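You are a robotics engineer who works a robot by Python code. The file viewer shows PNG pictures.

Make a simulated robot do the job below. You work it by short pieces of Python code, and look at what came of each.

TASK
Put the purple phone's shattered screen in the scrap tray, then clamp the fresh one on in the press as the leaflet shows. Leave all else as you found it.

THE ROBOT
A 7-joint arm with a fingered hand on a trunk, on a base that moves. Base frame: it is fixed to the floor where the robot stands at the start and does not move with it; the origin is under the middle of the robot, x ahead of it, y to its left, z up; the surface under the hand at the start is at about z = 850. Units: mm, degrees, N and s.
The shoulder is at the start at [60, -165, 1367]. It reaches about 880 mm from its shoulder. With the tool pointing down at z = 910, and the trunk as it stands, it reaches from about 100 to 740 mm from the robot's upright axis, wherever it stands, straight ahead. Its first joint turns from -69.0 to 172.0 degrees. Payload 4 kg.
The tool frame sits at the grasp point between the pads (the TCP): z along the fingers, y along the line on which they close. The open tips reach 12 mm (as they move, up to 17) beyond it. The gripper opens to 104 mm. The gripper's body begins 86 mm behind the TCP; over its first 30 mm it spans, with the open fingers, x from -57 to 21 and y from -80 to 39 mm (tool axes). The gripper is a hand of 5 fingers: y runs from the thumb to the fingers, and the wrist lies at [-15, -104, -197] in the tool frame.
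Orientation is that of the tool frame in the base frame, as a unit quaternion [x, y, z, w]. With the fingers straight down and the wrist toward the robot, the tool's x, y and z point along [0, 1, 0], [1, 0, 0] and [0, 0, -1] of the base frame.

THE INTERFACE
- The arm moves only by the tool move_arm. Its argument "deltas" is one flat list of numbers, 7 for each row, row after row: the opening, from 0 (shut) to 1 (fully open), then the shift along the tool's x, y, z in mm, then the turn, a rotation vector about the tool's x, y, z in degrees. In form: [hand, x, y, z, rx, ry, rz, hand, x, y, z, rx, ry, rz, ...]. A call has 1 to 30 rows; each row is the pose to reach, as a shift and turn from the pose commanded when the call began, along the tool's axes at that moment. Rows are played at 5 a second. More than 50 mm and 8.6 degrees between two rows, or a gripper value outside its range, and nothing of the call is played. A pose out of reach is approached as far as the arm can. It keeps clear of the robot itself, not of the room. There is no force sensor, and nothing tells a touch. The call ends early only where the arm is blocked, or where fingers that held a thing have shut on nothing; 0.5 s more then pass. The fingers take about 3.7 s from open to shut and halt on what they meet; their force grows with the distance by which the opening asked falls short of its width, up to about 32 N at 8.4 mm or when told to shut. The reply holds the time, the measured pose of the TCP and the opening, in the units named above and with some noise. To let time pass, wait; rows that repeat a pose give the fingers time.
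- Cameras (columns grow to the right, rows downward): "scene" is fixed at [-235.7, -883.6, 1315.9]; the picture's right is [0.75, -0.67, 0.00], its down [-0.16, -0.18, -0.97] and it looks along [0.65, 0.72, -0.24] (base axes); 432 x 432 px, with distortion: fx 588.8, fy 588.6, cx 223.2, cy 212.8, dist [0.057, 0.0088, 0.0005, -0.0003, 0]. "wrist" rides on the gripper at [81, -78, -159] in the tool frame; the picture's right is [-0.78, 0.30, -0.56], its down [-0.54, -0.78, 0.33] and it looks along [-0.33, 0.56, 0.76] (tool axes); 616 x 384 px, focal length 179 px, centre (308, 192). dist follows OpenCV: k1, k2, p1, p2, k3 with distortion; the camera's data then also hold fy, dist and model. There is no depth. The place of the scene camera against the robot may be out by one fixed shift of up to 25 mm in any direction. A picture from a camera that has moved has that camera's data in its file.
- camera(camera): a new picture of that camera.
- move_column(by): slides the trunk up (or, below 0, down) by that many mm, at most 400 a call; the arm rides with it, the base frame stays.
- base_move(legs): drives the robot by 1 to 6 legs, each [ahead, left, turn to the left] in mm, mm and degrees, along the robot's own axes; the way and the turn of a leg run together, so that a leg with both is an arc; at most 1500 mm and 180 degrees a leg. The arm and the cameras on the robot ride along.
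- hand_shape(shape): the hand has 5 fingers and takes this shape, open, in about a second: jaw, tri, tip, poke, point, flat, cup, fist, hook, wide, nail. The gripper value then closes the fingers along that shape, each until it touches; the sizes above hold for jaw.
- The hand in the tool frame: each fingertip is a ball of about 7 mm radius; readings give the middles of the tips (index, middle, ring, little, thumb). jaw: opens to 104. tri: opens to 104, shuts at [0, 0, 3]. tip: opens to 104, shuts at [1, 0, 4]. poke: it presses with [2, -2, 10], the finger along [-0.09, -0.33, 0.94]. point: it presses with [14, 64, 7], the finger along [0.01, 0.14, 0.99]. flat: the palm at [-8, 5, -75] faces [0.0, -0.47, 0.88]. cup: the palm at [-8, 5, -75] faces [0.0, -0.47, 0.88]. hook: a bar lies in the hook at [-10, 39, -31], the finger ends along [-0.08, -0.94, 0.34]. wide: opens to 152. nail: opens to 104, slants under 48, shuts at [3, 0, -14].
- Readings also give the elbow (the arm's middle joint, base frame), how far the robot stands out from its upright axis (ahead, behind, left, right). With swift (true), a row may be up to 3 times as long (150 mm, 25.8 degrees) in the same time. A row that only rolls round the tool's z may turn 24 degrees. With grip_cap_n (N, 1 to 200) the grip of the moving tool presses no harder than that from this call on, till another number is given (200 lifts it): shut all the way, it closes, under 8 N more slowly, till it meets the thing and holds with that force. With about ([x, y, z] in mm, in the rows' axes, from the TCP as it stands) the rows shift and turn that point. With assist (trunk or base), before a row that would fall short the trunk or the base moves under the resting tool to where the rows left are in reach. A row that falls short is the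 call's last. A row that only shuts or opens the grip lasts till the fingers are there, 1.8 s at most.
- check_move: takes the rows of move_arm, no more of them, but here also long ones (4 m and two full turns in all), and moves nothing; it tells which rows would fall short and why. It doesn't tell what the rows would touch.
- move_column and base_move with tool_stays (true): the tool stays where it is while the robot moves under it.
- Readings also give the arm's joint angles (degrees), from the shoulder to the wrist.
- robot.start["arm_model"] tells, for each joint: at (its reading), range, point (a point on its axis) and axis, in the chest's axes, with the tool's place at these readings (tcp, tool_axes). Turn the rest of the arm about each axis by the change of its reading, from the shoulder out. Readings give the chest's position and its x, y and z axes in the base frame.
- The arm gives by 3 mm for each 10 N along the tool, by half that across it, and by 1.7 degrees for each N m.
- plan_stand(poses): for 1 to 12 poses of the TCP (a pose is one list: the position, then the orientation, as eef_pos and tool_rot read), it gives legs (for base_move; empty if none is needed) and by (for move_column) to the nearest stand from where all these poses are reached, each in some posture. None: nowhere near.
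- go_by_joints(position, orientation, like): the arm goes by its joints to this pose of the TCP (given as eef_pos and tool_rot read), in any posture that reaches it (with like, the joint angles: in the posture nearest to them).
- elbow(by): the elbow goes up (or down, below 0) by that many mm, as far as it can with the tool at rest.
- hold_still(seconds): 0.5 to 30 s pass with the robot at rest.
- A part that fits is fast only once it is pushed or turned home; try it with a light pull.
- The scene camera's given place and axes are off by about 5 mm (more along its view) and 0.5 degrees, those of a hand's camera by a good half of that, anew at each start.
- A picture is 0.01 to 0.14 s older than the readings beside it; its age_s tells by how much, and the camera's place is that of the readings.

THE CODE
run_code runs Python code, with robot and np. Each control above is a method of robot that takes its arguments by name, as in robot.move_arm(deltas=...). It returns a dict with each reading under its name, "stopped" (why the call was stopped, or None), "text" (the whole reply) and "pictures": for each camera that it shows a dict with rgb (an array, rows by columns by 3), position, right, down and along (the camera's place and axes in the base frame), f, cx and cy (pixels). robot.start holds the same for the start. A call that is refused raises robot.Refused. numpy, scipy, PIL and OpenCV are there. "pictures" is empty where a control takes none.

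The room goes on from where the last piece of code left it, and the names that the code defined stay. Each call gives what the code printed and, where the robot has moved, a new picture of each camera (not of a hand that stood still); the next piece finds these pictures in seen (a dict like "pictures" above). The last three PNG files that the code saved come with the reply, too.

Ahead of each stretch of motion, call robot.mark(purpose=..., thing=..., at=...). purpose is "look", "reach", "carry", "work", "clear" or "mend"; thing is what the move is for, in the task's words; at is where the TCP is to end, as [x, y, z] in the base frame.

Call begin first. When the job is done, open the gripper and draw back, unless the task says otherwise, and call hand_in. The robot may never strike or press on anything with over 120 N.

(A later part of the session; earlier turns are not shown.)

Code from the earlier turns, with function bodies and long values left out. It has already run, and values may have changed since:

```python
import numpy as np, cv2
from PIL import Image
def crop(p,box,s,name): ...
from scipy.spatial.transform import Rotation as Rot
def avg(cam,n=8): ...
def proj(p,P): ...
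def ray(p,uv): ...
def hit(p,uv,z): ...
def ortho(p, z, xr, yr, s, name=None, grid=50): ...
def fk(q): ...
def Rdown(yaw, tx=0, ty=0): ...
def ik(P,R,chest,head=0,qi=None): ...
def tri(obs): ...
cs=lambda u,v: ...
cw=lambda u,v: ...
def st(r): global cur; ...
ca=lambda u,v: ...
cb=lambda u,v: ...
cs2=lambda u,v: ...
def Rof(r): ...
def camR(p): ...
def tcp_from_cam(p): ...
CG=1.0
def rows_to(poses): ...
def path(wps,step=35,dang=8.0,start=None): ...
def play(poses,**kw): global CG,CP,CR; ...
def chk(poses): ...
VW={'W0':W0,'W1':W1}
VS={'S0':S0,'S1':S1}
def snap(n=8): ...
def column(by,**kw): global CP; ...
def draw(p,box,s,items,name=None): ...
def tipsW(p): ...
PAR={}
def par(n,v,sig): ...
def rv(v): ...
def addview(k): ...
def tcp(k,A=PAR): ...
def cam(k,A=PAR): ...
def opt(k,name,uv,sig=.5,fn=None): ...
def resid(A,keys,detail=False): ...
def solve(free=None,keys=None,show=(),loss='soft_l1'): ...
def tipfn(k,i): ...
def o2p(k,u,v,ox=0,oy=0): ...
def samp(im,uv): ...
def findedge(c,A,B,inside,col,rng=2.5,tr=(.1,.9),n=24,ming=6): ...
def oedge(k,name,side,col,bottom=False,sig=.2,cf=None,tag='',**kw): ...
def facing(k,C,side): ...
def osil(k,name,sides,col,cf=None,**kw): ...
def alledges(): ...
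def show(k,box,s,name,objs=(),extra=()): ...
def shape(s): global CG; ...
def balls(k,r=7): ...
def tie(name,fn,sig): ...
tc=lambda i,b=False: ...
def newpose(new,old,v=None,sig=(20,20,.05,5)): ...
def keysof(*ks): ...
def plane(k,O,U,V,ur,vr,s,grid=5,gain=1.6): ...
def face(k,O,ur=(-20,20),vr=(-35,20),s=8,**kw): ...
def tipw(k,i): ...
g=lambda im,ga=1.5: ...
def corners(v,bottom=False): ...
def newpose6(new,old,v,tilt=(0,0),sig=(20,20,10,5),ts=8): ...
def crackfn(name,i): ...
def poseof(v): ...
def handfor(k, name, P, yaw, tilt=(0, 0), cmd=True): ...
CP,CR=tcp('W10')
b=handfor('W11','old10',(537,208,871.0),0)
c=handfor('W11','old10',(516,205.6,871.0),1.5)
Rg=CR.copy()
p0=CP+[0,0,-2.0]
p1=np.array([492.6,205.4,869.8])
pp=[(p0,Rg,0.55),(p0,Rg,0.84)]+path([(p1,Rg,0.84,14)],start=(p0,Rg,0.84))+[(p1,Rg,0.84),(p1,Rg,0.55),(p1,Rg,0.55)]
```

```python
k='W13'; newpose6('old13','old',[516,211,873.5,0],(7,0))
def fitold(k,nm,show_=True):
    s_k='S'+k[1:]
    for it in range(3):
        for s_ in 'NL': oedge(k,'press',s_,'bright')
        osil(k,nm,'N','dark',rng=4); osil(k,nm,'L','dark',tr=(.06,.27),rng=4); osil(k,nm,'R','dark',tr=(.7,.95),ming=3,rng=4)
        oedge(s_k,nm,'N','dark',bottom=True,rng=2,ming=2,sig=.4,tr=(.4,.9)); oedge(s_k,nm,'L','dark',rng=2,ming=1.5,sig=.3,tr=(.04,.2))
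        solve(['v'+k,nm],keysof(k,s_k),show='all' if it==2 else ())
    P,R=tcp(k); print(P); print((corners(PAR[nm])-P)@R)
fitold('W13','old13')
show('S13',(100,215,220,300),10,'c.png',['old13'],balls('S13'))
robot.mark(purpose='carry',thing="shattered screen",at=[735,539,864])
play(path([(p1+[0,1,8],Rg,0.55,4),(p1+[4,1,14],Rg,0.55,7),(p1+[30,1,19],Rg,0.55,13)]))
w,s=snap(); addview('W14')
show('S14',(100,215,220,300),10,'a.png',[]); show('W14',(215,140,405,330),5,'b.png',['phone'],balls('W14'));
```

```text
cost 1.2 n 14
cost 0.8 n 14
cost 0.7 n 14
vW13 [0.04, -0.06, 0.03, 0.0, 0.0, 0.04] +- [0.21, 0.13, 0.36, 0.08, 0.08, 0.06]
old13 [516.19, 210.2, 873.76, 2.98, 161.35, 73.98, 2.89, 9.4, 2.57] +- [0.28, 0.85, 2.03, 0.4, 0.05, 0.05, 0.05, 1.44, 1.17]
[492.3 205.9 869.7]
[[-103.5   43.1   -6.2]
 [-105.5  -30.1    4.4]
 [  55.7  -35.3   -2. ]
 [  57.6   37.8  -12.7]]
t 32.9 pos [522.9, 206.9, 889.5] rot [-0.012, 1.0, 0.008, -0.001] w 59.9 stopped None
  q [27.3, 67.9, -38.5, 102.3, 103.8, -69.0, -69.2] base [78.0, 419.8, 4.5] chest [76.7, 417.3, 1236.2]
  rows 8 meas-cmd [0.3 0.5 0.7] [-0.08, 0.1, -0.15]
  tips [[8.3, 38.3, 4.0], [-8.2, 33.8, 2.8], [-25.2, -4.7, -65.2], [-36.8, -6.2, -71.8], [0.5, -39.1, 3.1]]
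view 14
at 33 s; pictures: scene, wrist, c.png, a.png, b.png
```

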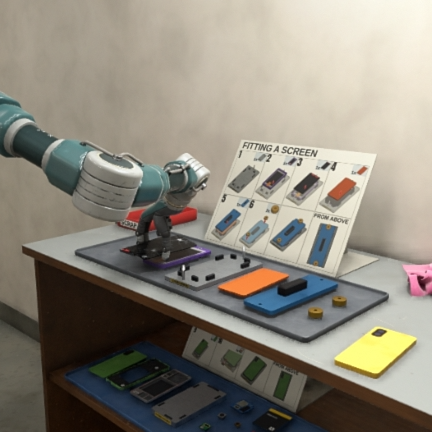

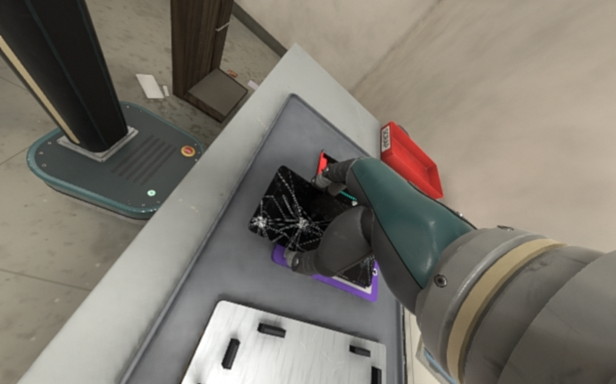

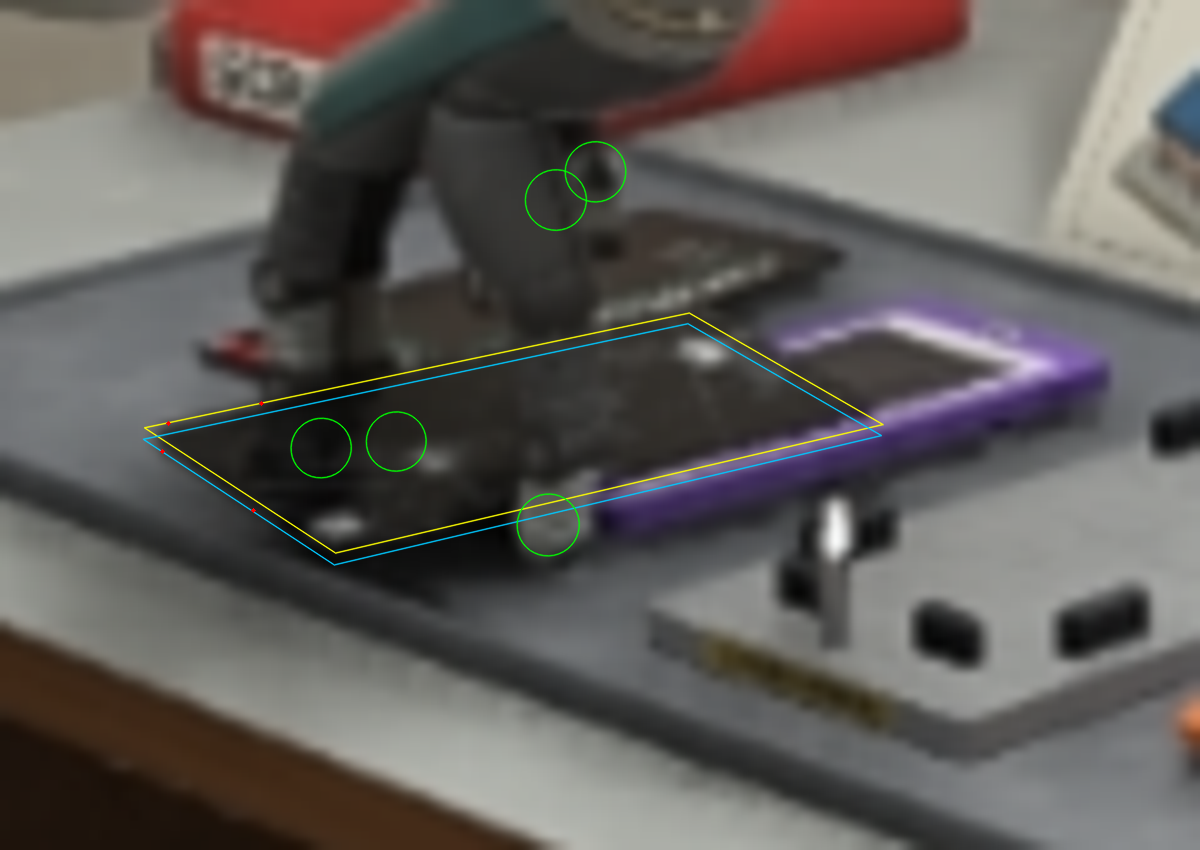

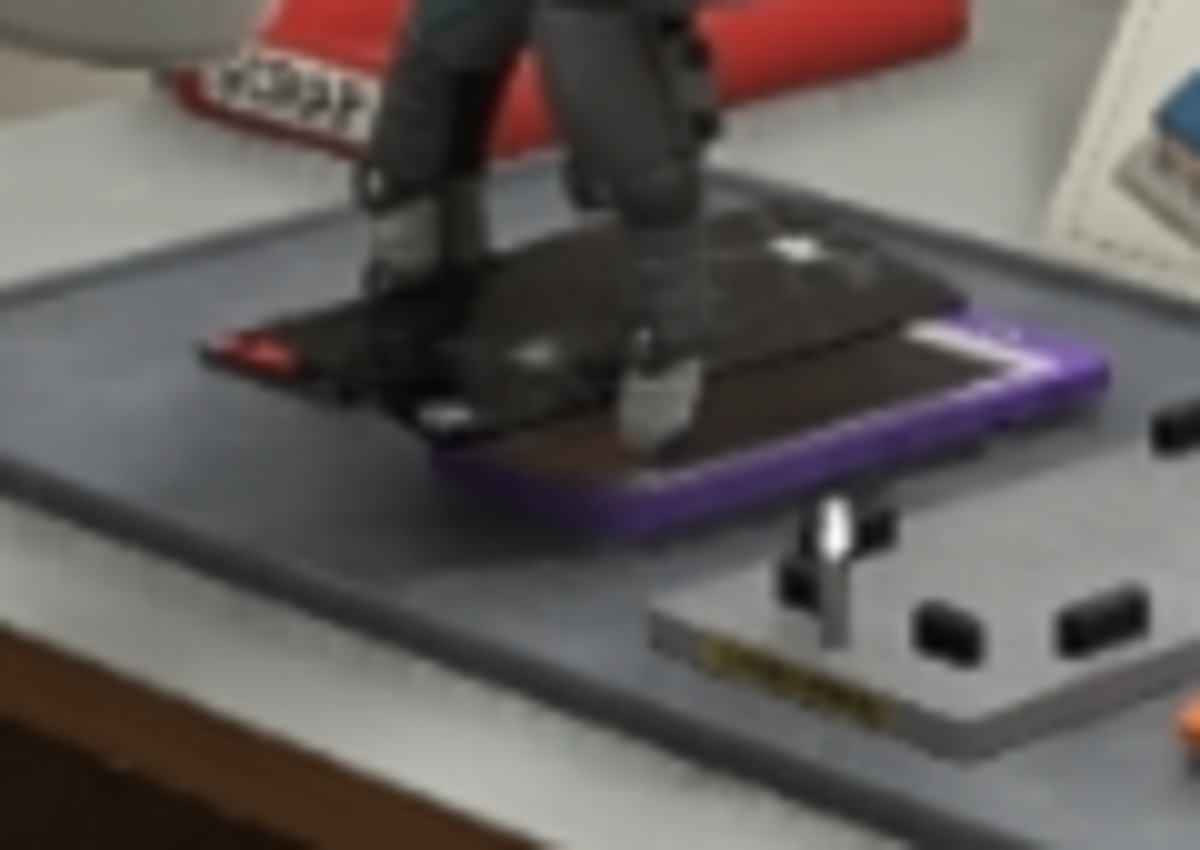

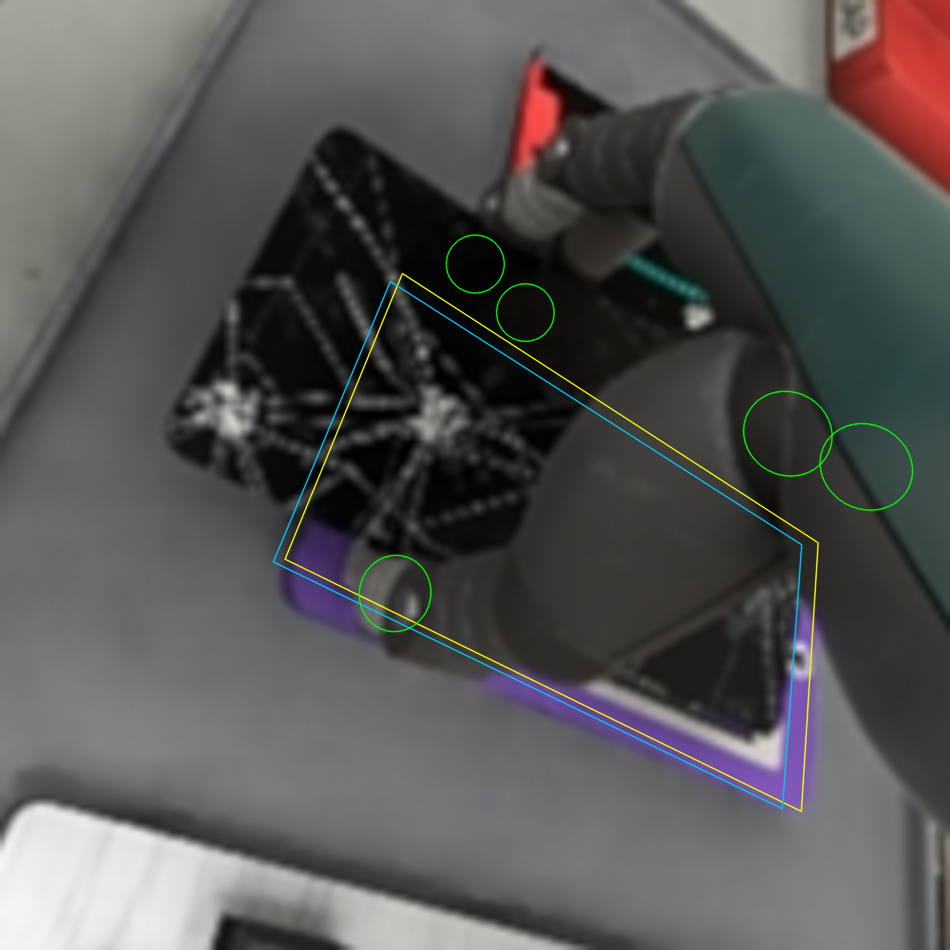

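```python
from scipy.interpolate import CubicSpline, PchipInterpolator
def flow(pts,R1=None,g1=None,n=None,vmax=35,amax=8.0,rwin=(0,1),gwin=(0,1),start=None,ease=.5):
    P0,R0,g0=start or (CP,CR,CG); R1=R0 if R1 is None else R1; g1=g0 if g1 is None else g1
    Q=np.vstack([P0,pts]).astype(float); d=np.r_[0,np.cumsum(np.linalg.norm(np.diff(Q,axis=0),axis=1)**.75)]; sp=PchipInterpolator(d/d[-1],Q)
    rvv=Rot.from_matrix(R0.T@R1).as_rotvec() if not callable(R1) else None
    cl=lambda t,w:float(np.clip((t-w[0])/(w[1]-w[0]),0,1))
    for m in range(n or 3,61):
        ts=np.arange(1,m+1)/m; ts=ts-ease*np.sin(2*np.pi*ts)/(2*np.pi)
        out=[(sp(t),R1(cl(t,rwin)) if callable(R1) else R0@Rot.from_rotvec(rvv*cl(t,rwin)).as_matrix(),g0+(g1-g0)*cl(t,gwin)) for t in ts]
        pr=[(P0,R0,g0)]+out
        if all(np.linalg.norm(a[0]-b[0])<=vmax and np.degrees(Rot.from_matrix(a[1].T@b[1]).magnitude())<=amax for a,b in zip(pr,pr[1:])): break
    return out
Rt=Rdown(93.0,-1,-4.0); print(Rt@[-15,-104,-197])
pp=flow([(535,230,915),(570,380,930),(640,500,930),(728,536,915)],Rt)
print(len(pp)); chk(pp+[(np.array([728,536,866.]),Rt,.55)])
print(ik((728,536,866),Rt,np.array(cur['chest position']),4.8,cur['joint angles']))
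```

```text
[   6.9 -107.2  195.7]
21
every row is in reach
fingertips at the last pose, as now bent (base frame): [[719.0, 573.0, 862.0], [737.0, 569.0, 864.0], [750.0, 530.0, 933.0], [761.0, 530.0, 939.0], [731.0, 497.0, 863.0]]
(array([ 63.2,   5.5, -57.1,  39.5,  84.8, -66.8, -70.4]), np.float64(0.007254921352421864), array([ 456.7,  272.3, 1094. ]))
at 33 s; pictures: scene, wrist
```

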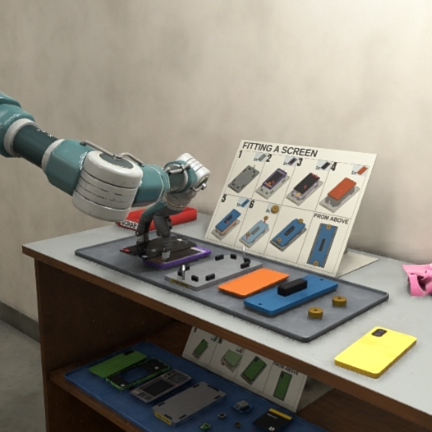

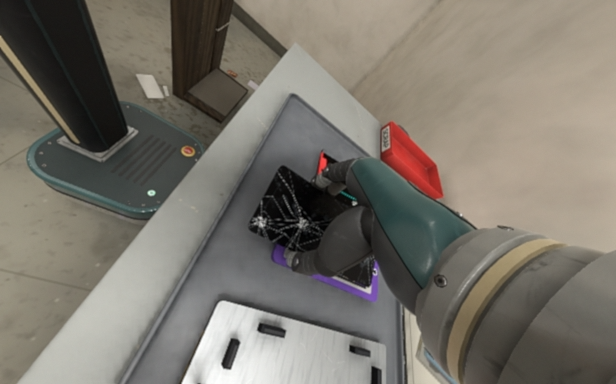

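```python
robot.mark(purpose='carry',thing="shattered screen",at=[728,536,867])
play(pp)
w,s=snap(); addview('W15')
show('S15',(100,160,220,250),10,'a.png',['tray']); show('W15',(100,60,500,384),3,'b.png',['tray','fresh'],balls('W15'));
ortho(cam('W15'),883,(620,900),(440,640),3.5,'c.png',grid=20);
```

```text
t 37.6 pos [730.2, 536.5, 916.2] rot [-0.022, 0.999, 0.012, 0.034] w 59.6 stopped None
  q [64.2, 7.7, -52.8, 48.3, 80.1, -71.9, -62.7] base [78.0, 419.8, 4.5] chest [78.9, 419.8, 1236.3]
  rows 21 meas-cmd [2.2 0.5 1.2] [0.29, 0.09, -0.47]
  tips [[8.9, 37.9, 3.8], [-8.2, 33.8, 2.8], [-24.8, -5.2, -65.6], [-36.8, -6.2, -71.8], [-1.5, -38.5, 3.5]]
view 15
at 38 s; pictures: scene, wrist, a.png, b.png, c.png
```

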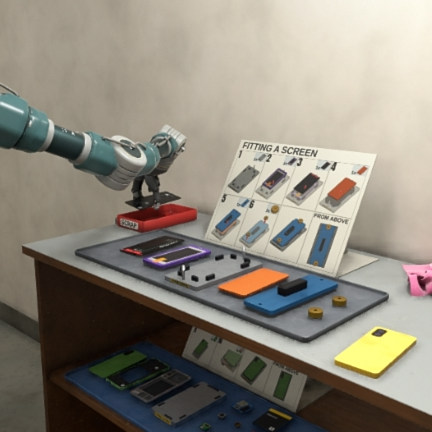

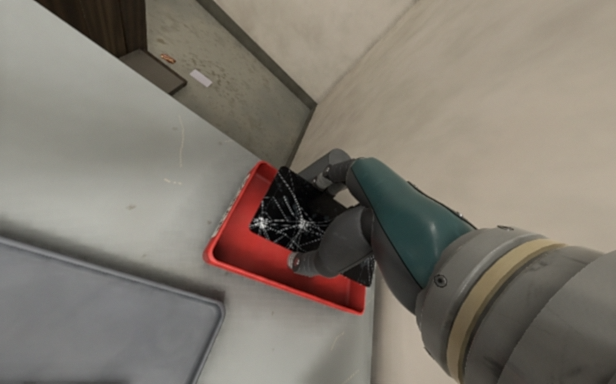

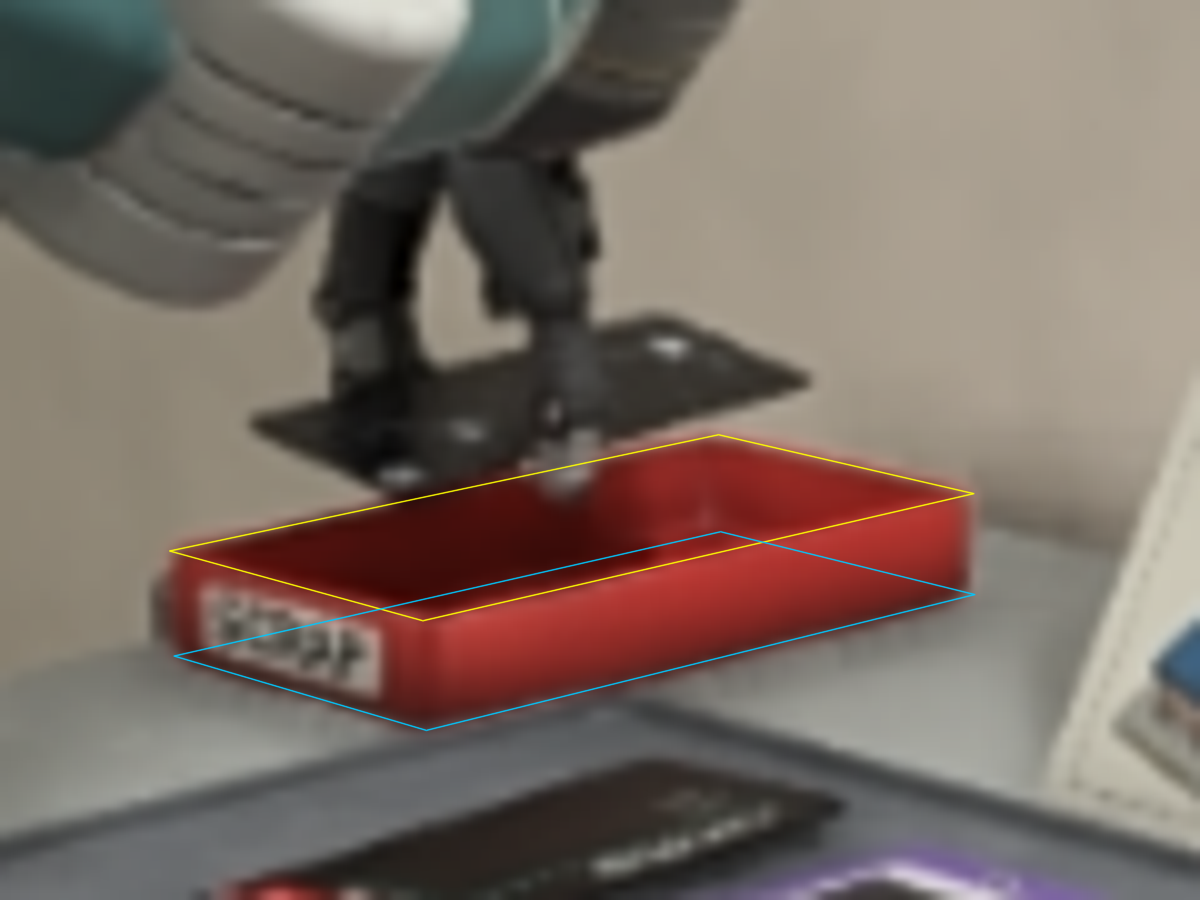

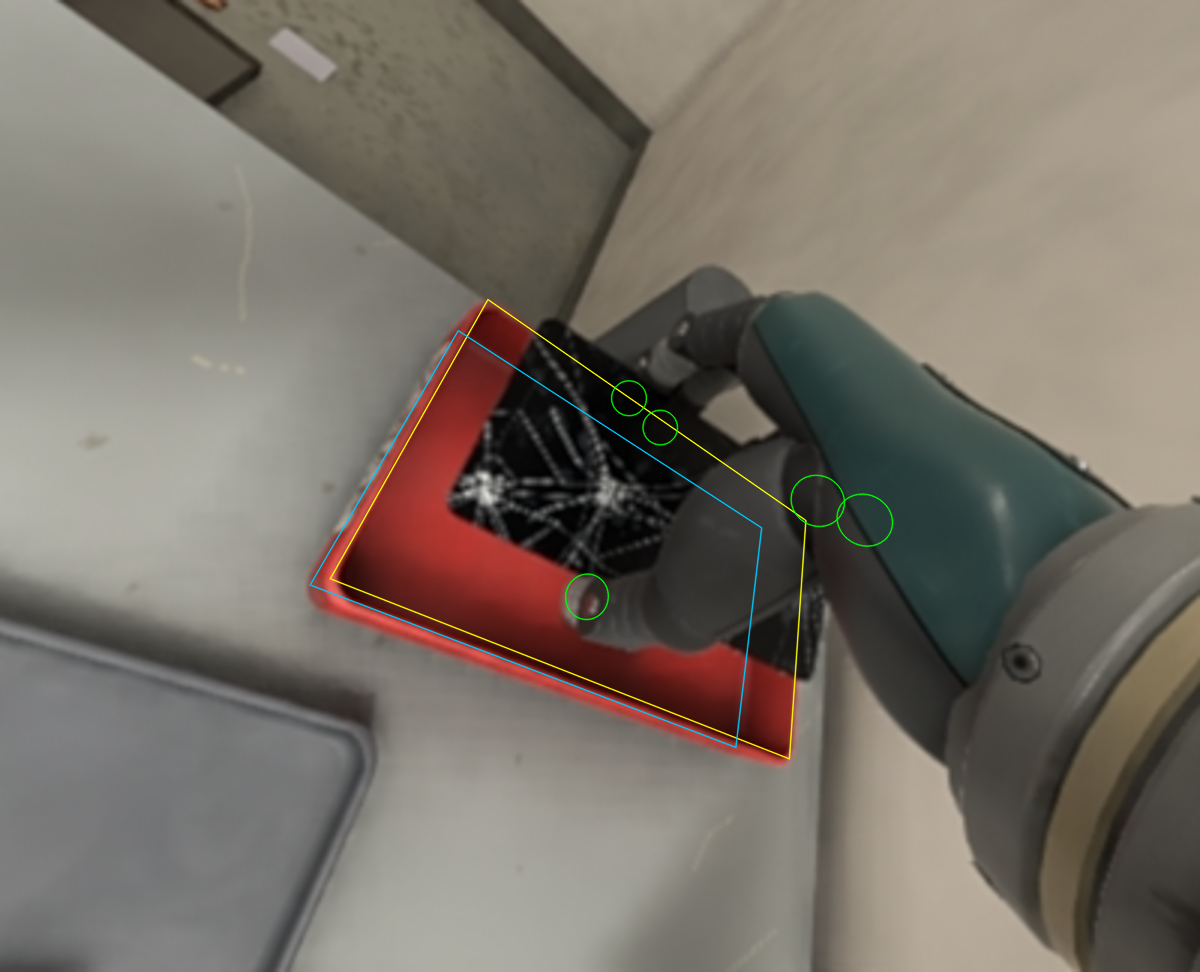

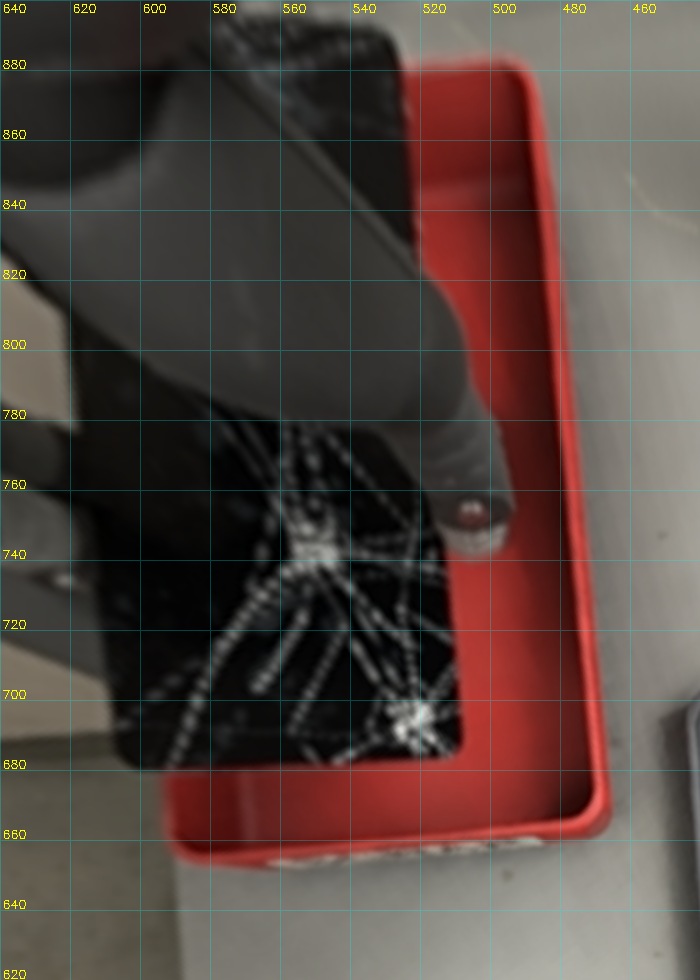

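```python
p1=np.array([732,533.5,869.0]); Rt=Rdown(94.0,-1,-4.0)
play(flow([p1],Rt,vmax=14))
robot.mark(purpose='clear',thing="shattered screen",at=[725,531,912])
play([(p1,Rt,0.70),(p1,Rt,0.81),(p1,Rt,0.81)]+flow([(732,533.5,895),(725,531,912)],start=(p1,Rt,.81),vmax=14))
w,s=snap(); addview('W16')
show('S16',(100,180,240,290),8,'a.png'); show('W16',(100,60,500,384),3,'b.png');
```

```text
t 39.8 pos [732.9, 532.4, 870.5] rot [-0.031, 0.999, 0.01, 0.035] w 58.7 stopped None
  q [62.3, 5.1, -52.3, 40.5, 80.1, -69.2, -70.5] base [78.0, 419.8, 4.5] chest [78.9, 419.7, 1236.3]
  rows 5 meas-cmd [ 0.9 -1.1  1.5] [0.02, -0.04, -0.44]
  tips [[8.3, 38.4, 4.0], [-8.9, 33.1, 3.9], [-24.8, -5.2, -65.6], [-36.8, -6.2, -71.8], [0.2, -39.3, 3.2]]
t 43.1 pos [726.6, 529.1, 912.4] rot [-0.031, 0.999, 0.009, 0.037] w 85.0 stopped None
  q [64.0, 9.0, -54.1, 49.8, 81.4, -71.8, -63.3] base [78.0, 419.8, 4.5] chest [78.9, 419.9, 1235.9]
  rows 8 meas-cmd [ 1.6 -1.9  0.4] [-0.08, -0.28, -0.45]
  tips [[7.5, 48.8, 4.0], [-8.3, 51.0, 2.8], [-24.2, -7.1, -54.7], [-37.1, -8.8, -60.5], [0.6, -52.2, 2.7]]
view 16
at 43 s; pictures: scene, wrist, a.png, b.png
```

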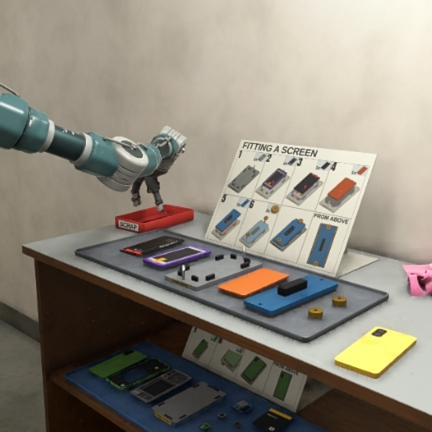

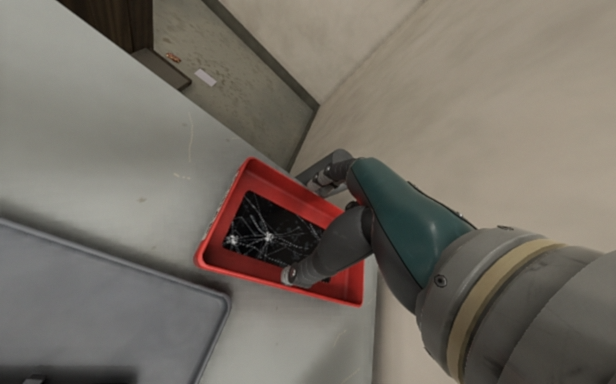

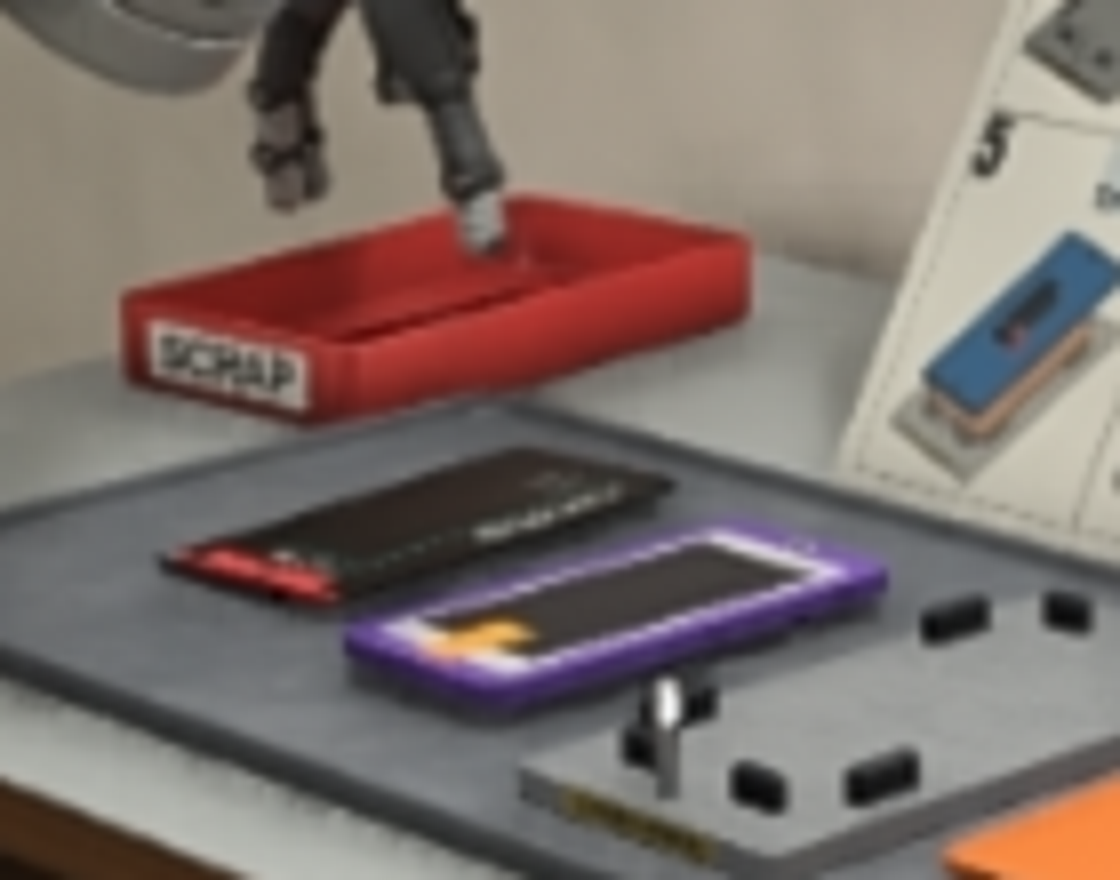

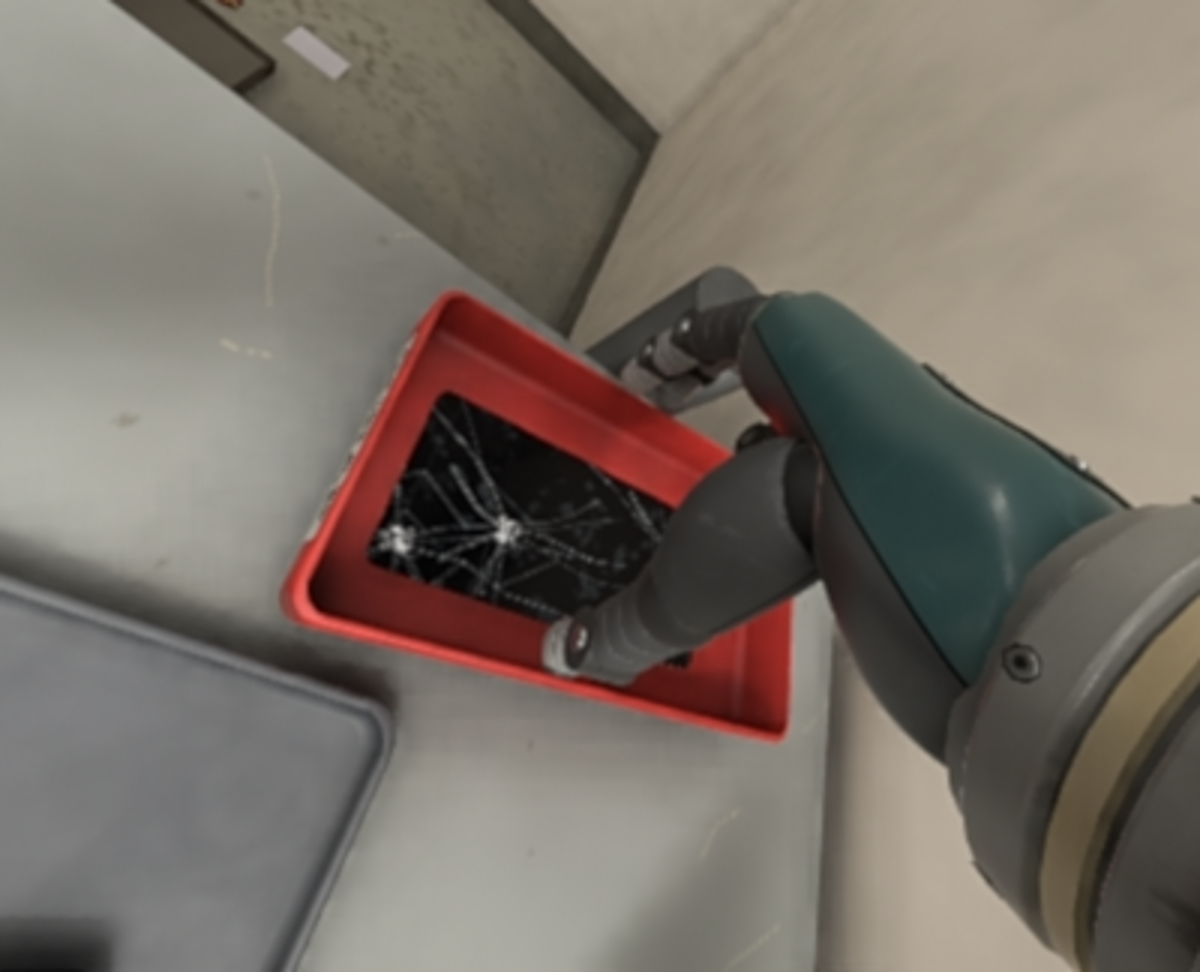

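```python
robot.mark(purpose='reach',thing="purple phone",at=[586,205,868])
play(flow([(660,470,935),(605,310,935),(586,205,910)],Rdown(92.5,-1),0.9,vmax=42))
w,s=snap(); addview('W17')
k='W17'; par('phone17',[586,205,866.5,2.5,162,75,6.5],[20,20,10,5,5,5,2]); tie('ph17',lambda A:(A['phone17']-A['phone'])[[2,4,5,6]],.1)
def pressedges(k,sides='FNL'):
    for s_ in sides: oedge(k,'press',s_,'bright')
for it in range(2):
    pressedges(k); osil(k,'phone17','N','purple',rng=3.5); osil(k,'phone17','R','purple',rng=3.5,n=40); osil(k,'phone17','L','purple',tr=(.08,.6),rng=3.5); osil(k,'phone17','F','purple',tr=(.6,.88),rng=3.5,sig=.3)
    osil(k,'fresh','N','nogreen'); osil(k,'fresh','L','nogreen',tr=(.06,.4)); osil(k,'fresh','R','nogreen',tr=(.5,.94))
    osil('S16','phone17','FRNL','purple',rng=2,sig=.4)
    solve(['vW17','phone17'],keysof(k,'S16')+[('tie','ph17')],show='all' if it else ())
show('W17',(60,130,400,384),3.5,'a.png',['phone17','press','fresh'])
def pplane(k,dz,ur=(-60,60),vr=(-115,115),s=4.5,name='press',**kw):
    P,R=poseof(PAR[name]); return plane(k,P+[0,0,dz],-R[:,1],-R[:,0],ur,vr,s,**kw)
Image.fromarray(np.hstack([pplane(k,8,grid=10,gain=1,s=4) for k in('W1','W2','W3')])).save('b.png')
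crop(VS['S16'],(160,245,270,300),11,'c.png')
```

```text
t 47.5 pos [585.8, 205.8, 909.7] rot [-0.021, 1.0, 0.009, -0.001] w 90.5 stopped None
  q [38.4, 58.1, -38.8, 89.1, 100.9, -80.1, -71.1] base [78.0, 419.8, 4.5] chest [77.9, 417.3, 1236.3]
  rows 16 meas-cmd [-0.2  0.8 -0.3] [0.03, 0.09, -0.09]
  tips [[8.4, 52.5, 3.6], [-8.3, 53.2, 3.7], [-24.2, -7.1, -54.7], [-37.1, -8.8, -60.5], [0.5, -54.2, 3.4]]
view 17
cost 20.6 n 32
no edge ('W17', 'phone17F')
cost 17.9 n 30
vW17 [0.2, 0.35, 0.17, 0.01, -0.01, 0.04] +- [0.13, 0.13, 0.16, 0.06, 0.07, 0.04]
phone17 [586.18, 205.36, 866.62, 4.16, 162.02, 75.02, 6.11] +- [0.19, 0.19, 0.11, 0.16, 0.1, 0.09, 0.1]
at 47 s; pictures: scene, wrist, a.png, b.png, c.png
```

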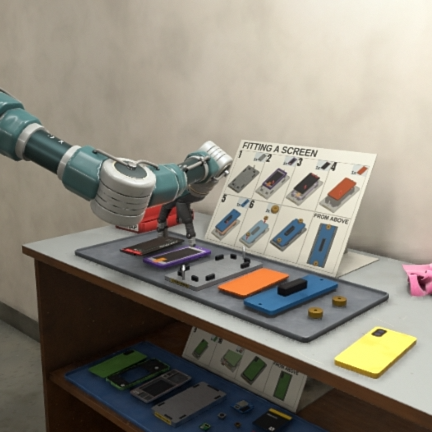

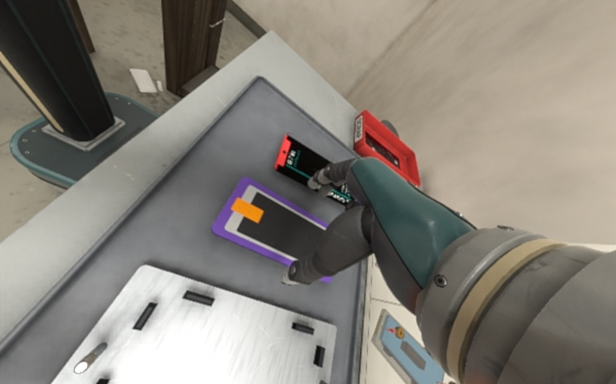

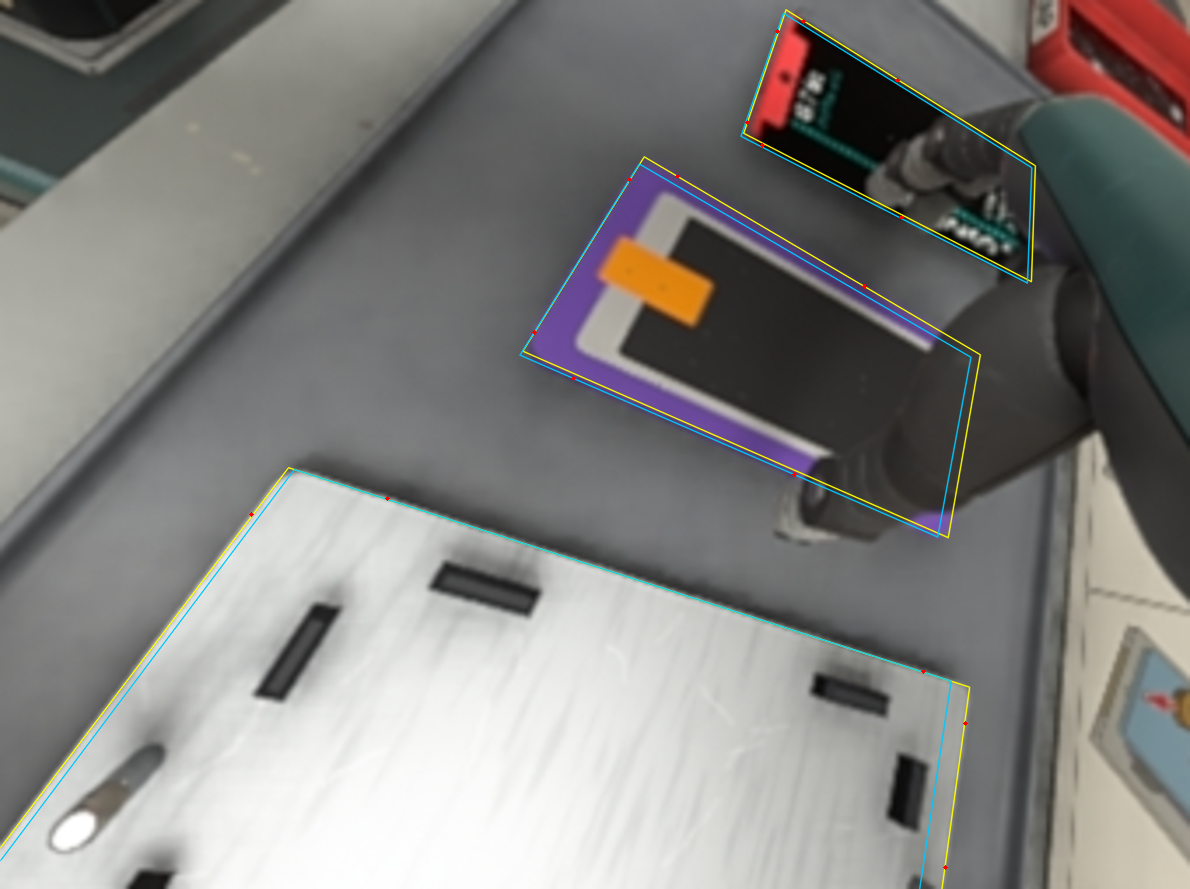

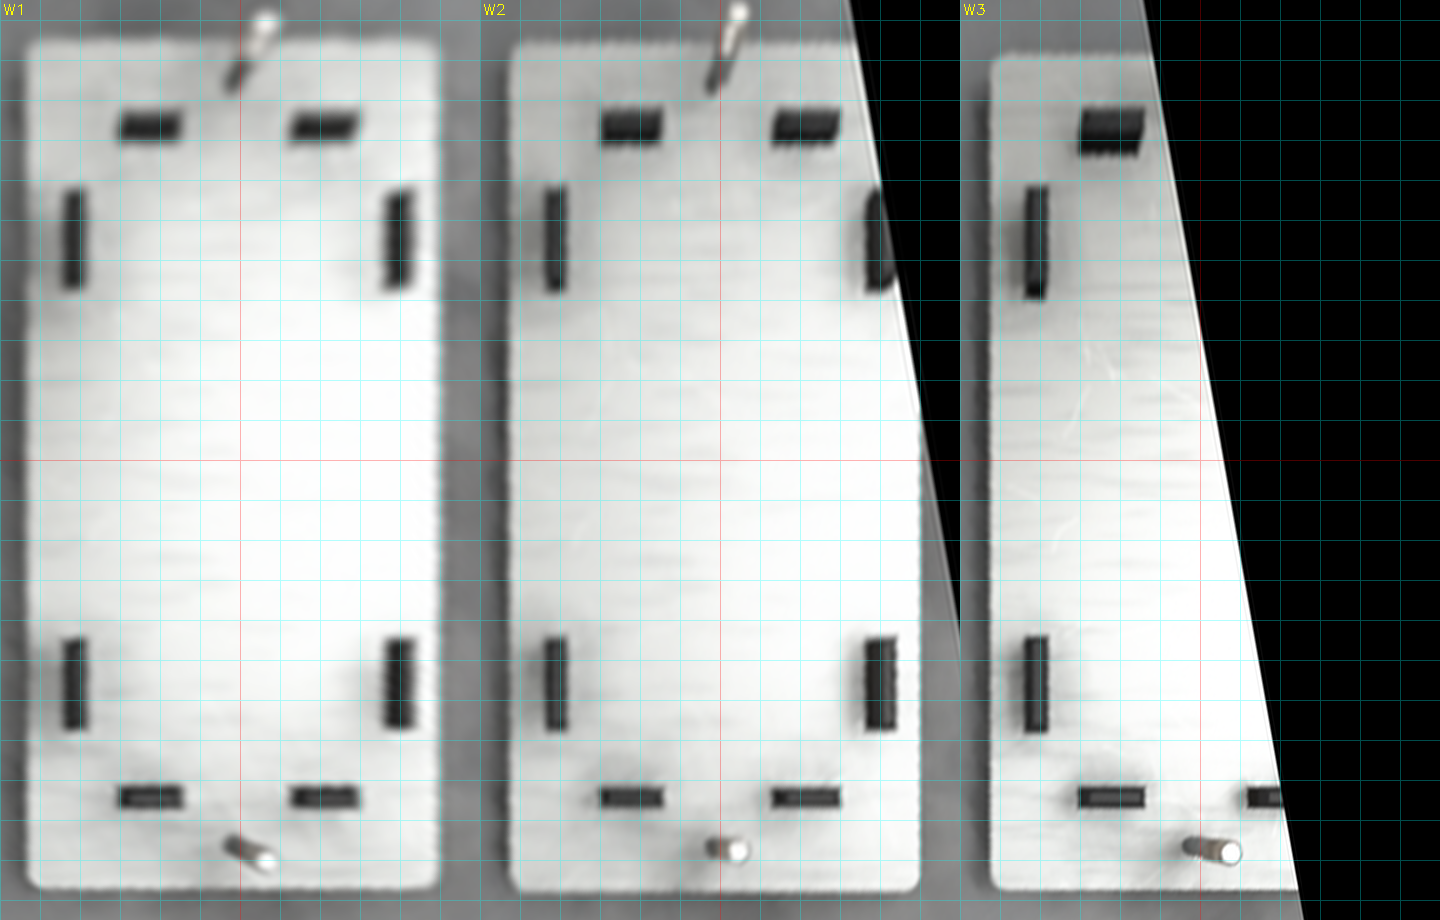

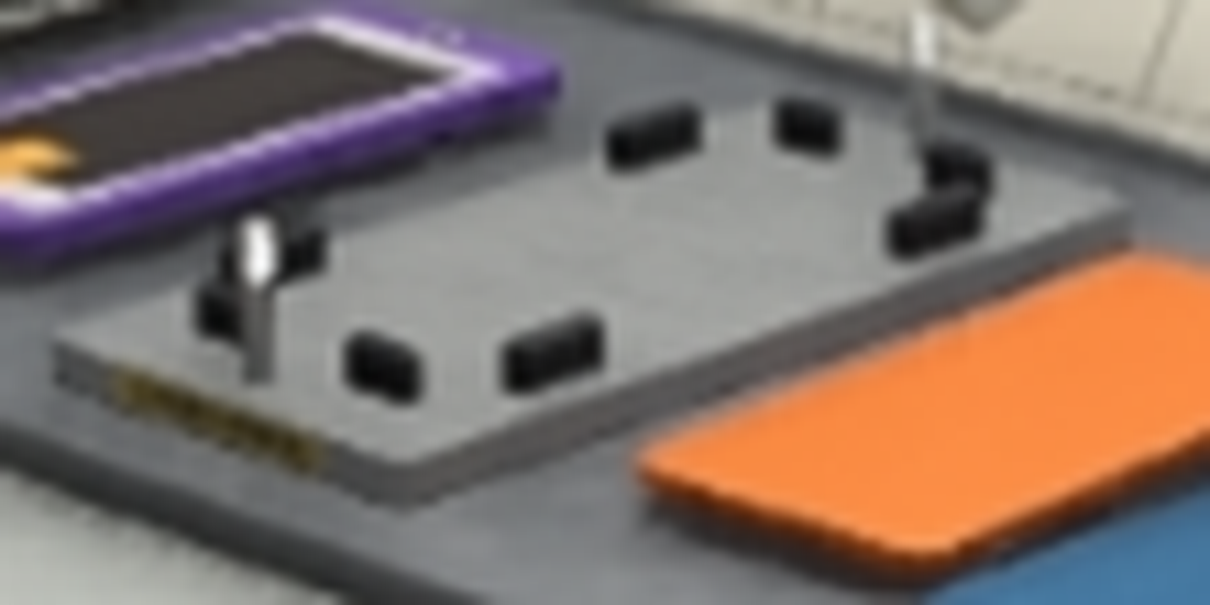

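```python
print(tcp('W17')[0]-CP)
Rg=Rdown(94.2,0); p1=np.array([586.2,205.2,869.7])
play(flow([p1],Rg,0.84,vmax=13)+[(p1,Rg,0.84),(p1,Rg,0.55),(p1,Rg,0.55),(p1,Rg,0.55)],grip_cap_n=12)
if not cur['stopped'] and cur['grip_width']>66:
    robot.mark(purpose='carry',thing="purple phone",at=[593,73,876])
    play(path([(p1+[0,0,3],Rg,.55,3),(p1+[0,0,13],Rg,0.55,5)]))
w,s=snap(); addview('W18')
show('S18',(110,205,230,290),10,'a.png',[]); show('W18',(195,140,395,330),5,'b.png',[],balls('W18'));
```

```text
[ 0.2  0.9 -0.2]
t 50.4 pos [586.2, 204.5, 870.4] rot [-0.035, 0.999, 0.0, -0.001] w 70.3 stopped None
  q [36.3, 55.8, -40.2, 85.8, 98.5, -78.5, -75.5] base [78.0, 419.8, 4.5] chest [77.9, 417.2, 1236.3]
  rows 9 meas-cmd [ 0.  -0.7  0.7] [-0.0, 0.11, -0.19]
  tips [[8.5, 42.6, 5.0], [-8.2, 42.5, 4.3], [-23.9, -7.0, -63.0], [-36.3, -7.8, -67.9], [-0.2, -41.3, 3.1]]
t 51.5 pos [586.6, 205.5, 883.3] rot [-0.035, 0.999, 0.0, 0.0] w 70.3 stopped None
  q [38.2, 57.0, -41.6, 87.0, 99.8, -78.6, -74.3] base [78.0, 419.8, 4.5] chest [78.7, 418.5, 1235.7]
  rows 3 meas-cmd [0.4 0.3 0.6] [0.0, 0.0, -0.19]
  tips [[8.5, 42.6, 5.0], [-8.2, 42.5, 4.3], [-24.6, -4.7, -65.0], [-37.0, -4.7, -69.3], [-0.2, -41.3, 3.1]]
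view 18
at 51 s; pictures: scene, wrist, a.png, b.png
```

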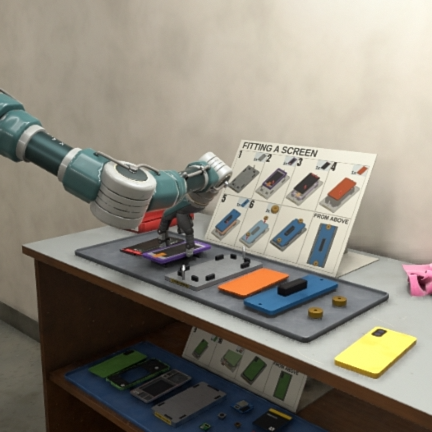

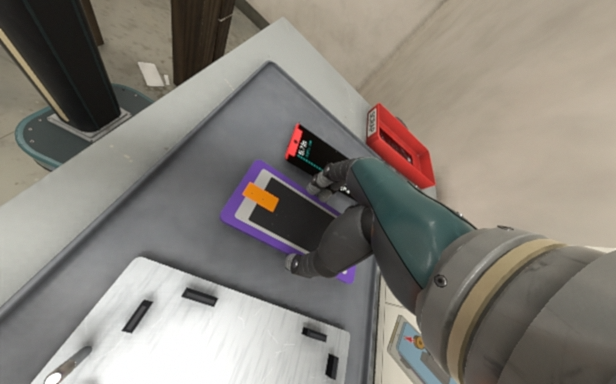

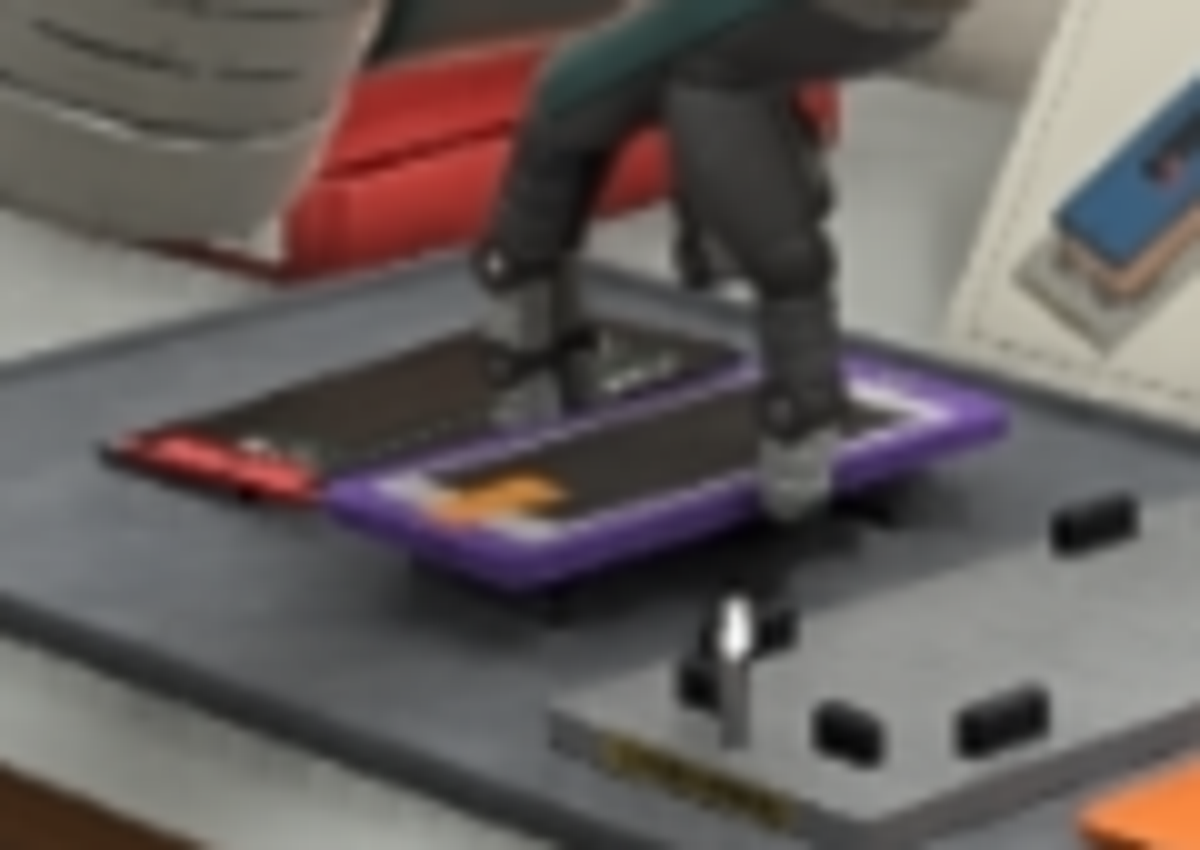

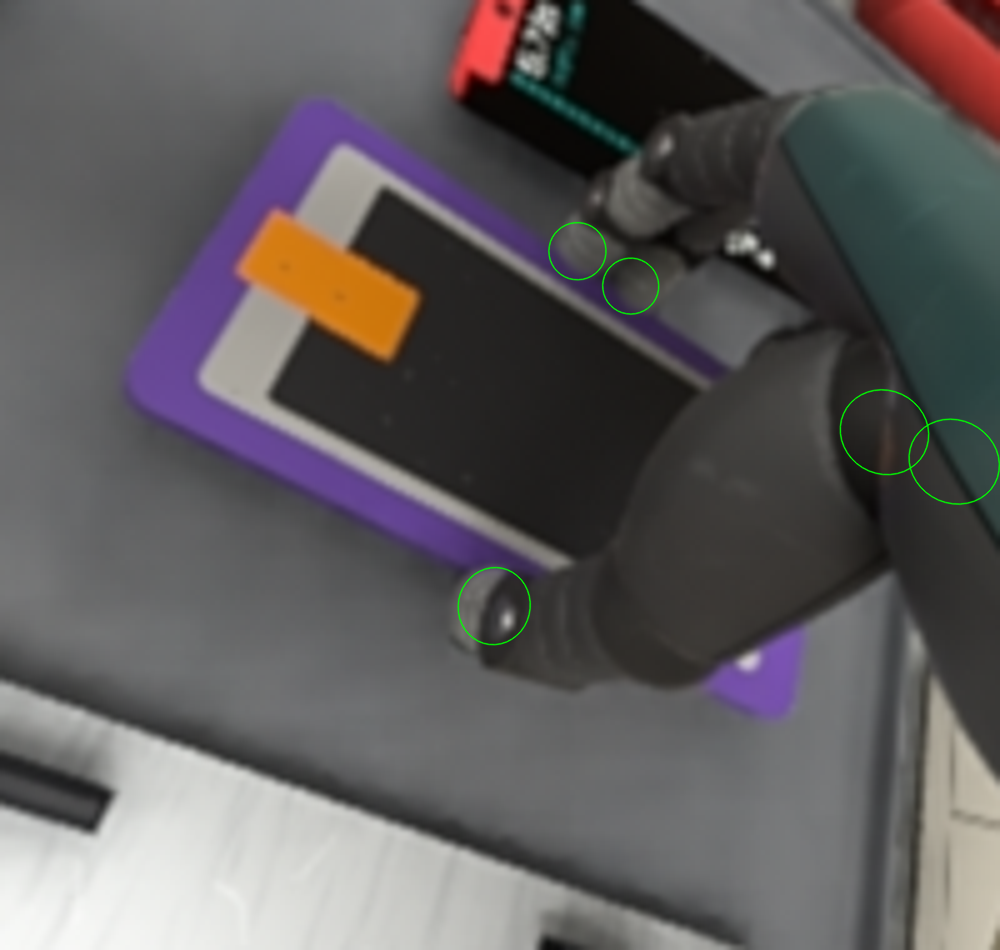

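```python
def fitphone(k,nm,v,tilt=(0,0),pr='FNL',extra=None):
    s_k='S'+k[1:]; newpose6(nm,'phone17',v,tilt)
    for it in range(3):
        pressedges(k,pr); osil(k,nm,'N','purple'); osil(k,nm,'R','purple',n=40); osil(k,nm,'L','purple',tr=(.08,.4)); osil(k,nm,'F','purple',tr=(.55,.88),sig=.3)
        osil(s_k,nm,'FRNL','purple',rng=2,sig=.4)
        if extra: extra(k)
        solve(['v'+k,nm],keysof(k,s_k),show='all' if it==2 else ())
    P,R=tcp(k); print(P,P-VW[k]['CP']); print((corners(PAR[nm])-P)@R)
fitphone('W18','phone18',[586.2,206,879.6,4.2])
h=handfor('W18','phone18',(593.0,73.1,884.5),4.48); print(h[0],Rot.from_matrix(h[1]@CR.T).as_rotvec(degrees=True))
play(flow([(588,185,895),(592,100,896),h[0]],h[1],vmax=25))
w,s=snap(); addview('W19')
show('S19',(150,215,280,305),9,'a.png',[]); show('W19',(170,120,410,340),4.5,'b.png',['press']);
```

```text
cost 7.4 n 22
cost 8.5 n 24
cost 7.8 n 24
vW18 [-0.21, 0.78, 0.05, 0.05, 0.04, -0.03] +- [0.14, 0.11, 0.21, 0.08, 0.08, 0.05]
phone18 [586.61, 206.57, 879.69, 4.2, 162.02, 75.01, 6.11, 0.77, -1.04] +- [0.17, 0.21, 0.32, 0.13, 0.05, 0.05, 0.05, 0.49, 0.26]
[586.7 205.4 883.1] [0.5 0.2 0.4]
[[-80.8  39.    1.4]
 [-81.1 -36.    2.3]
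 [ 80.8 -36.7   5.4]
 [ 81.2  38.3   4.5]]
[592.6  71.8 887.5] [-0.8  1.   0.3]
t 53.8 pos [592.5, 72.8, 889.7] rot [-0.039, 0.999, -0.006, -0.011] w 70.3 stopped None
  q [39.8, 61.3, -37.8, 68.7, 103.9, -90.0, -92.6] base [78.0, 419.8, 4.5] chest [78.4, 417.1, 1236.7]
  rows 10 meas-cmd [-0.1  1.   2.2] [0.11, 0.25, -0.02]
  tips [[8.5, 42.6, 5.0], [-8.2, 42.5, 4.3], [-24.6, -4.7, -65.0], [-37.0, -4.7, -69.3], [-0.2, -41.3, 3.1]]
view 19
at 54 s; pictures: scene, wrist, a.png, b.png
```

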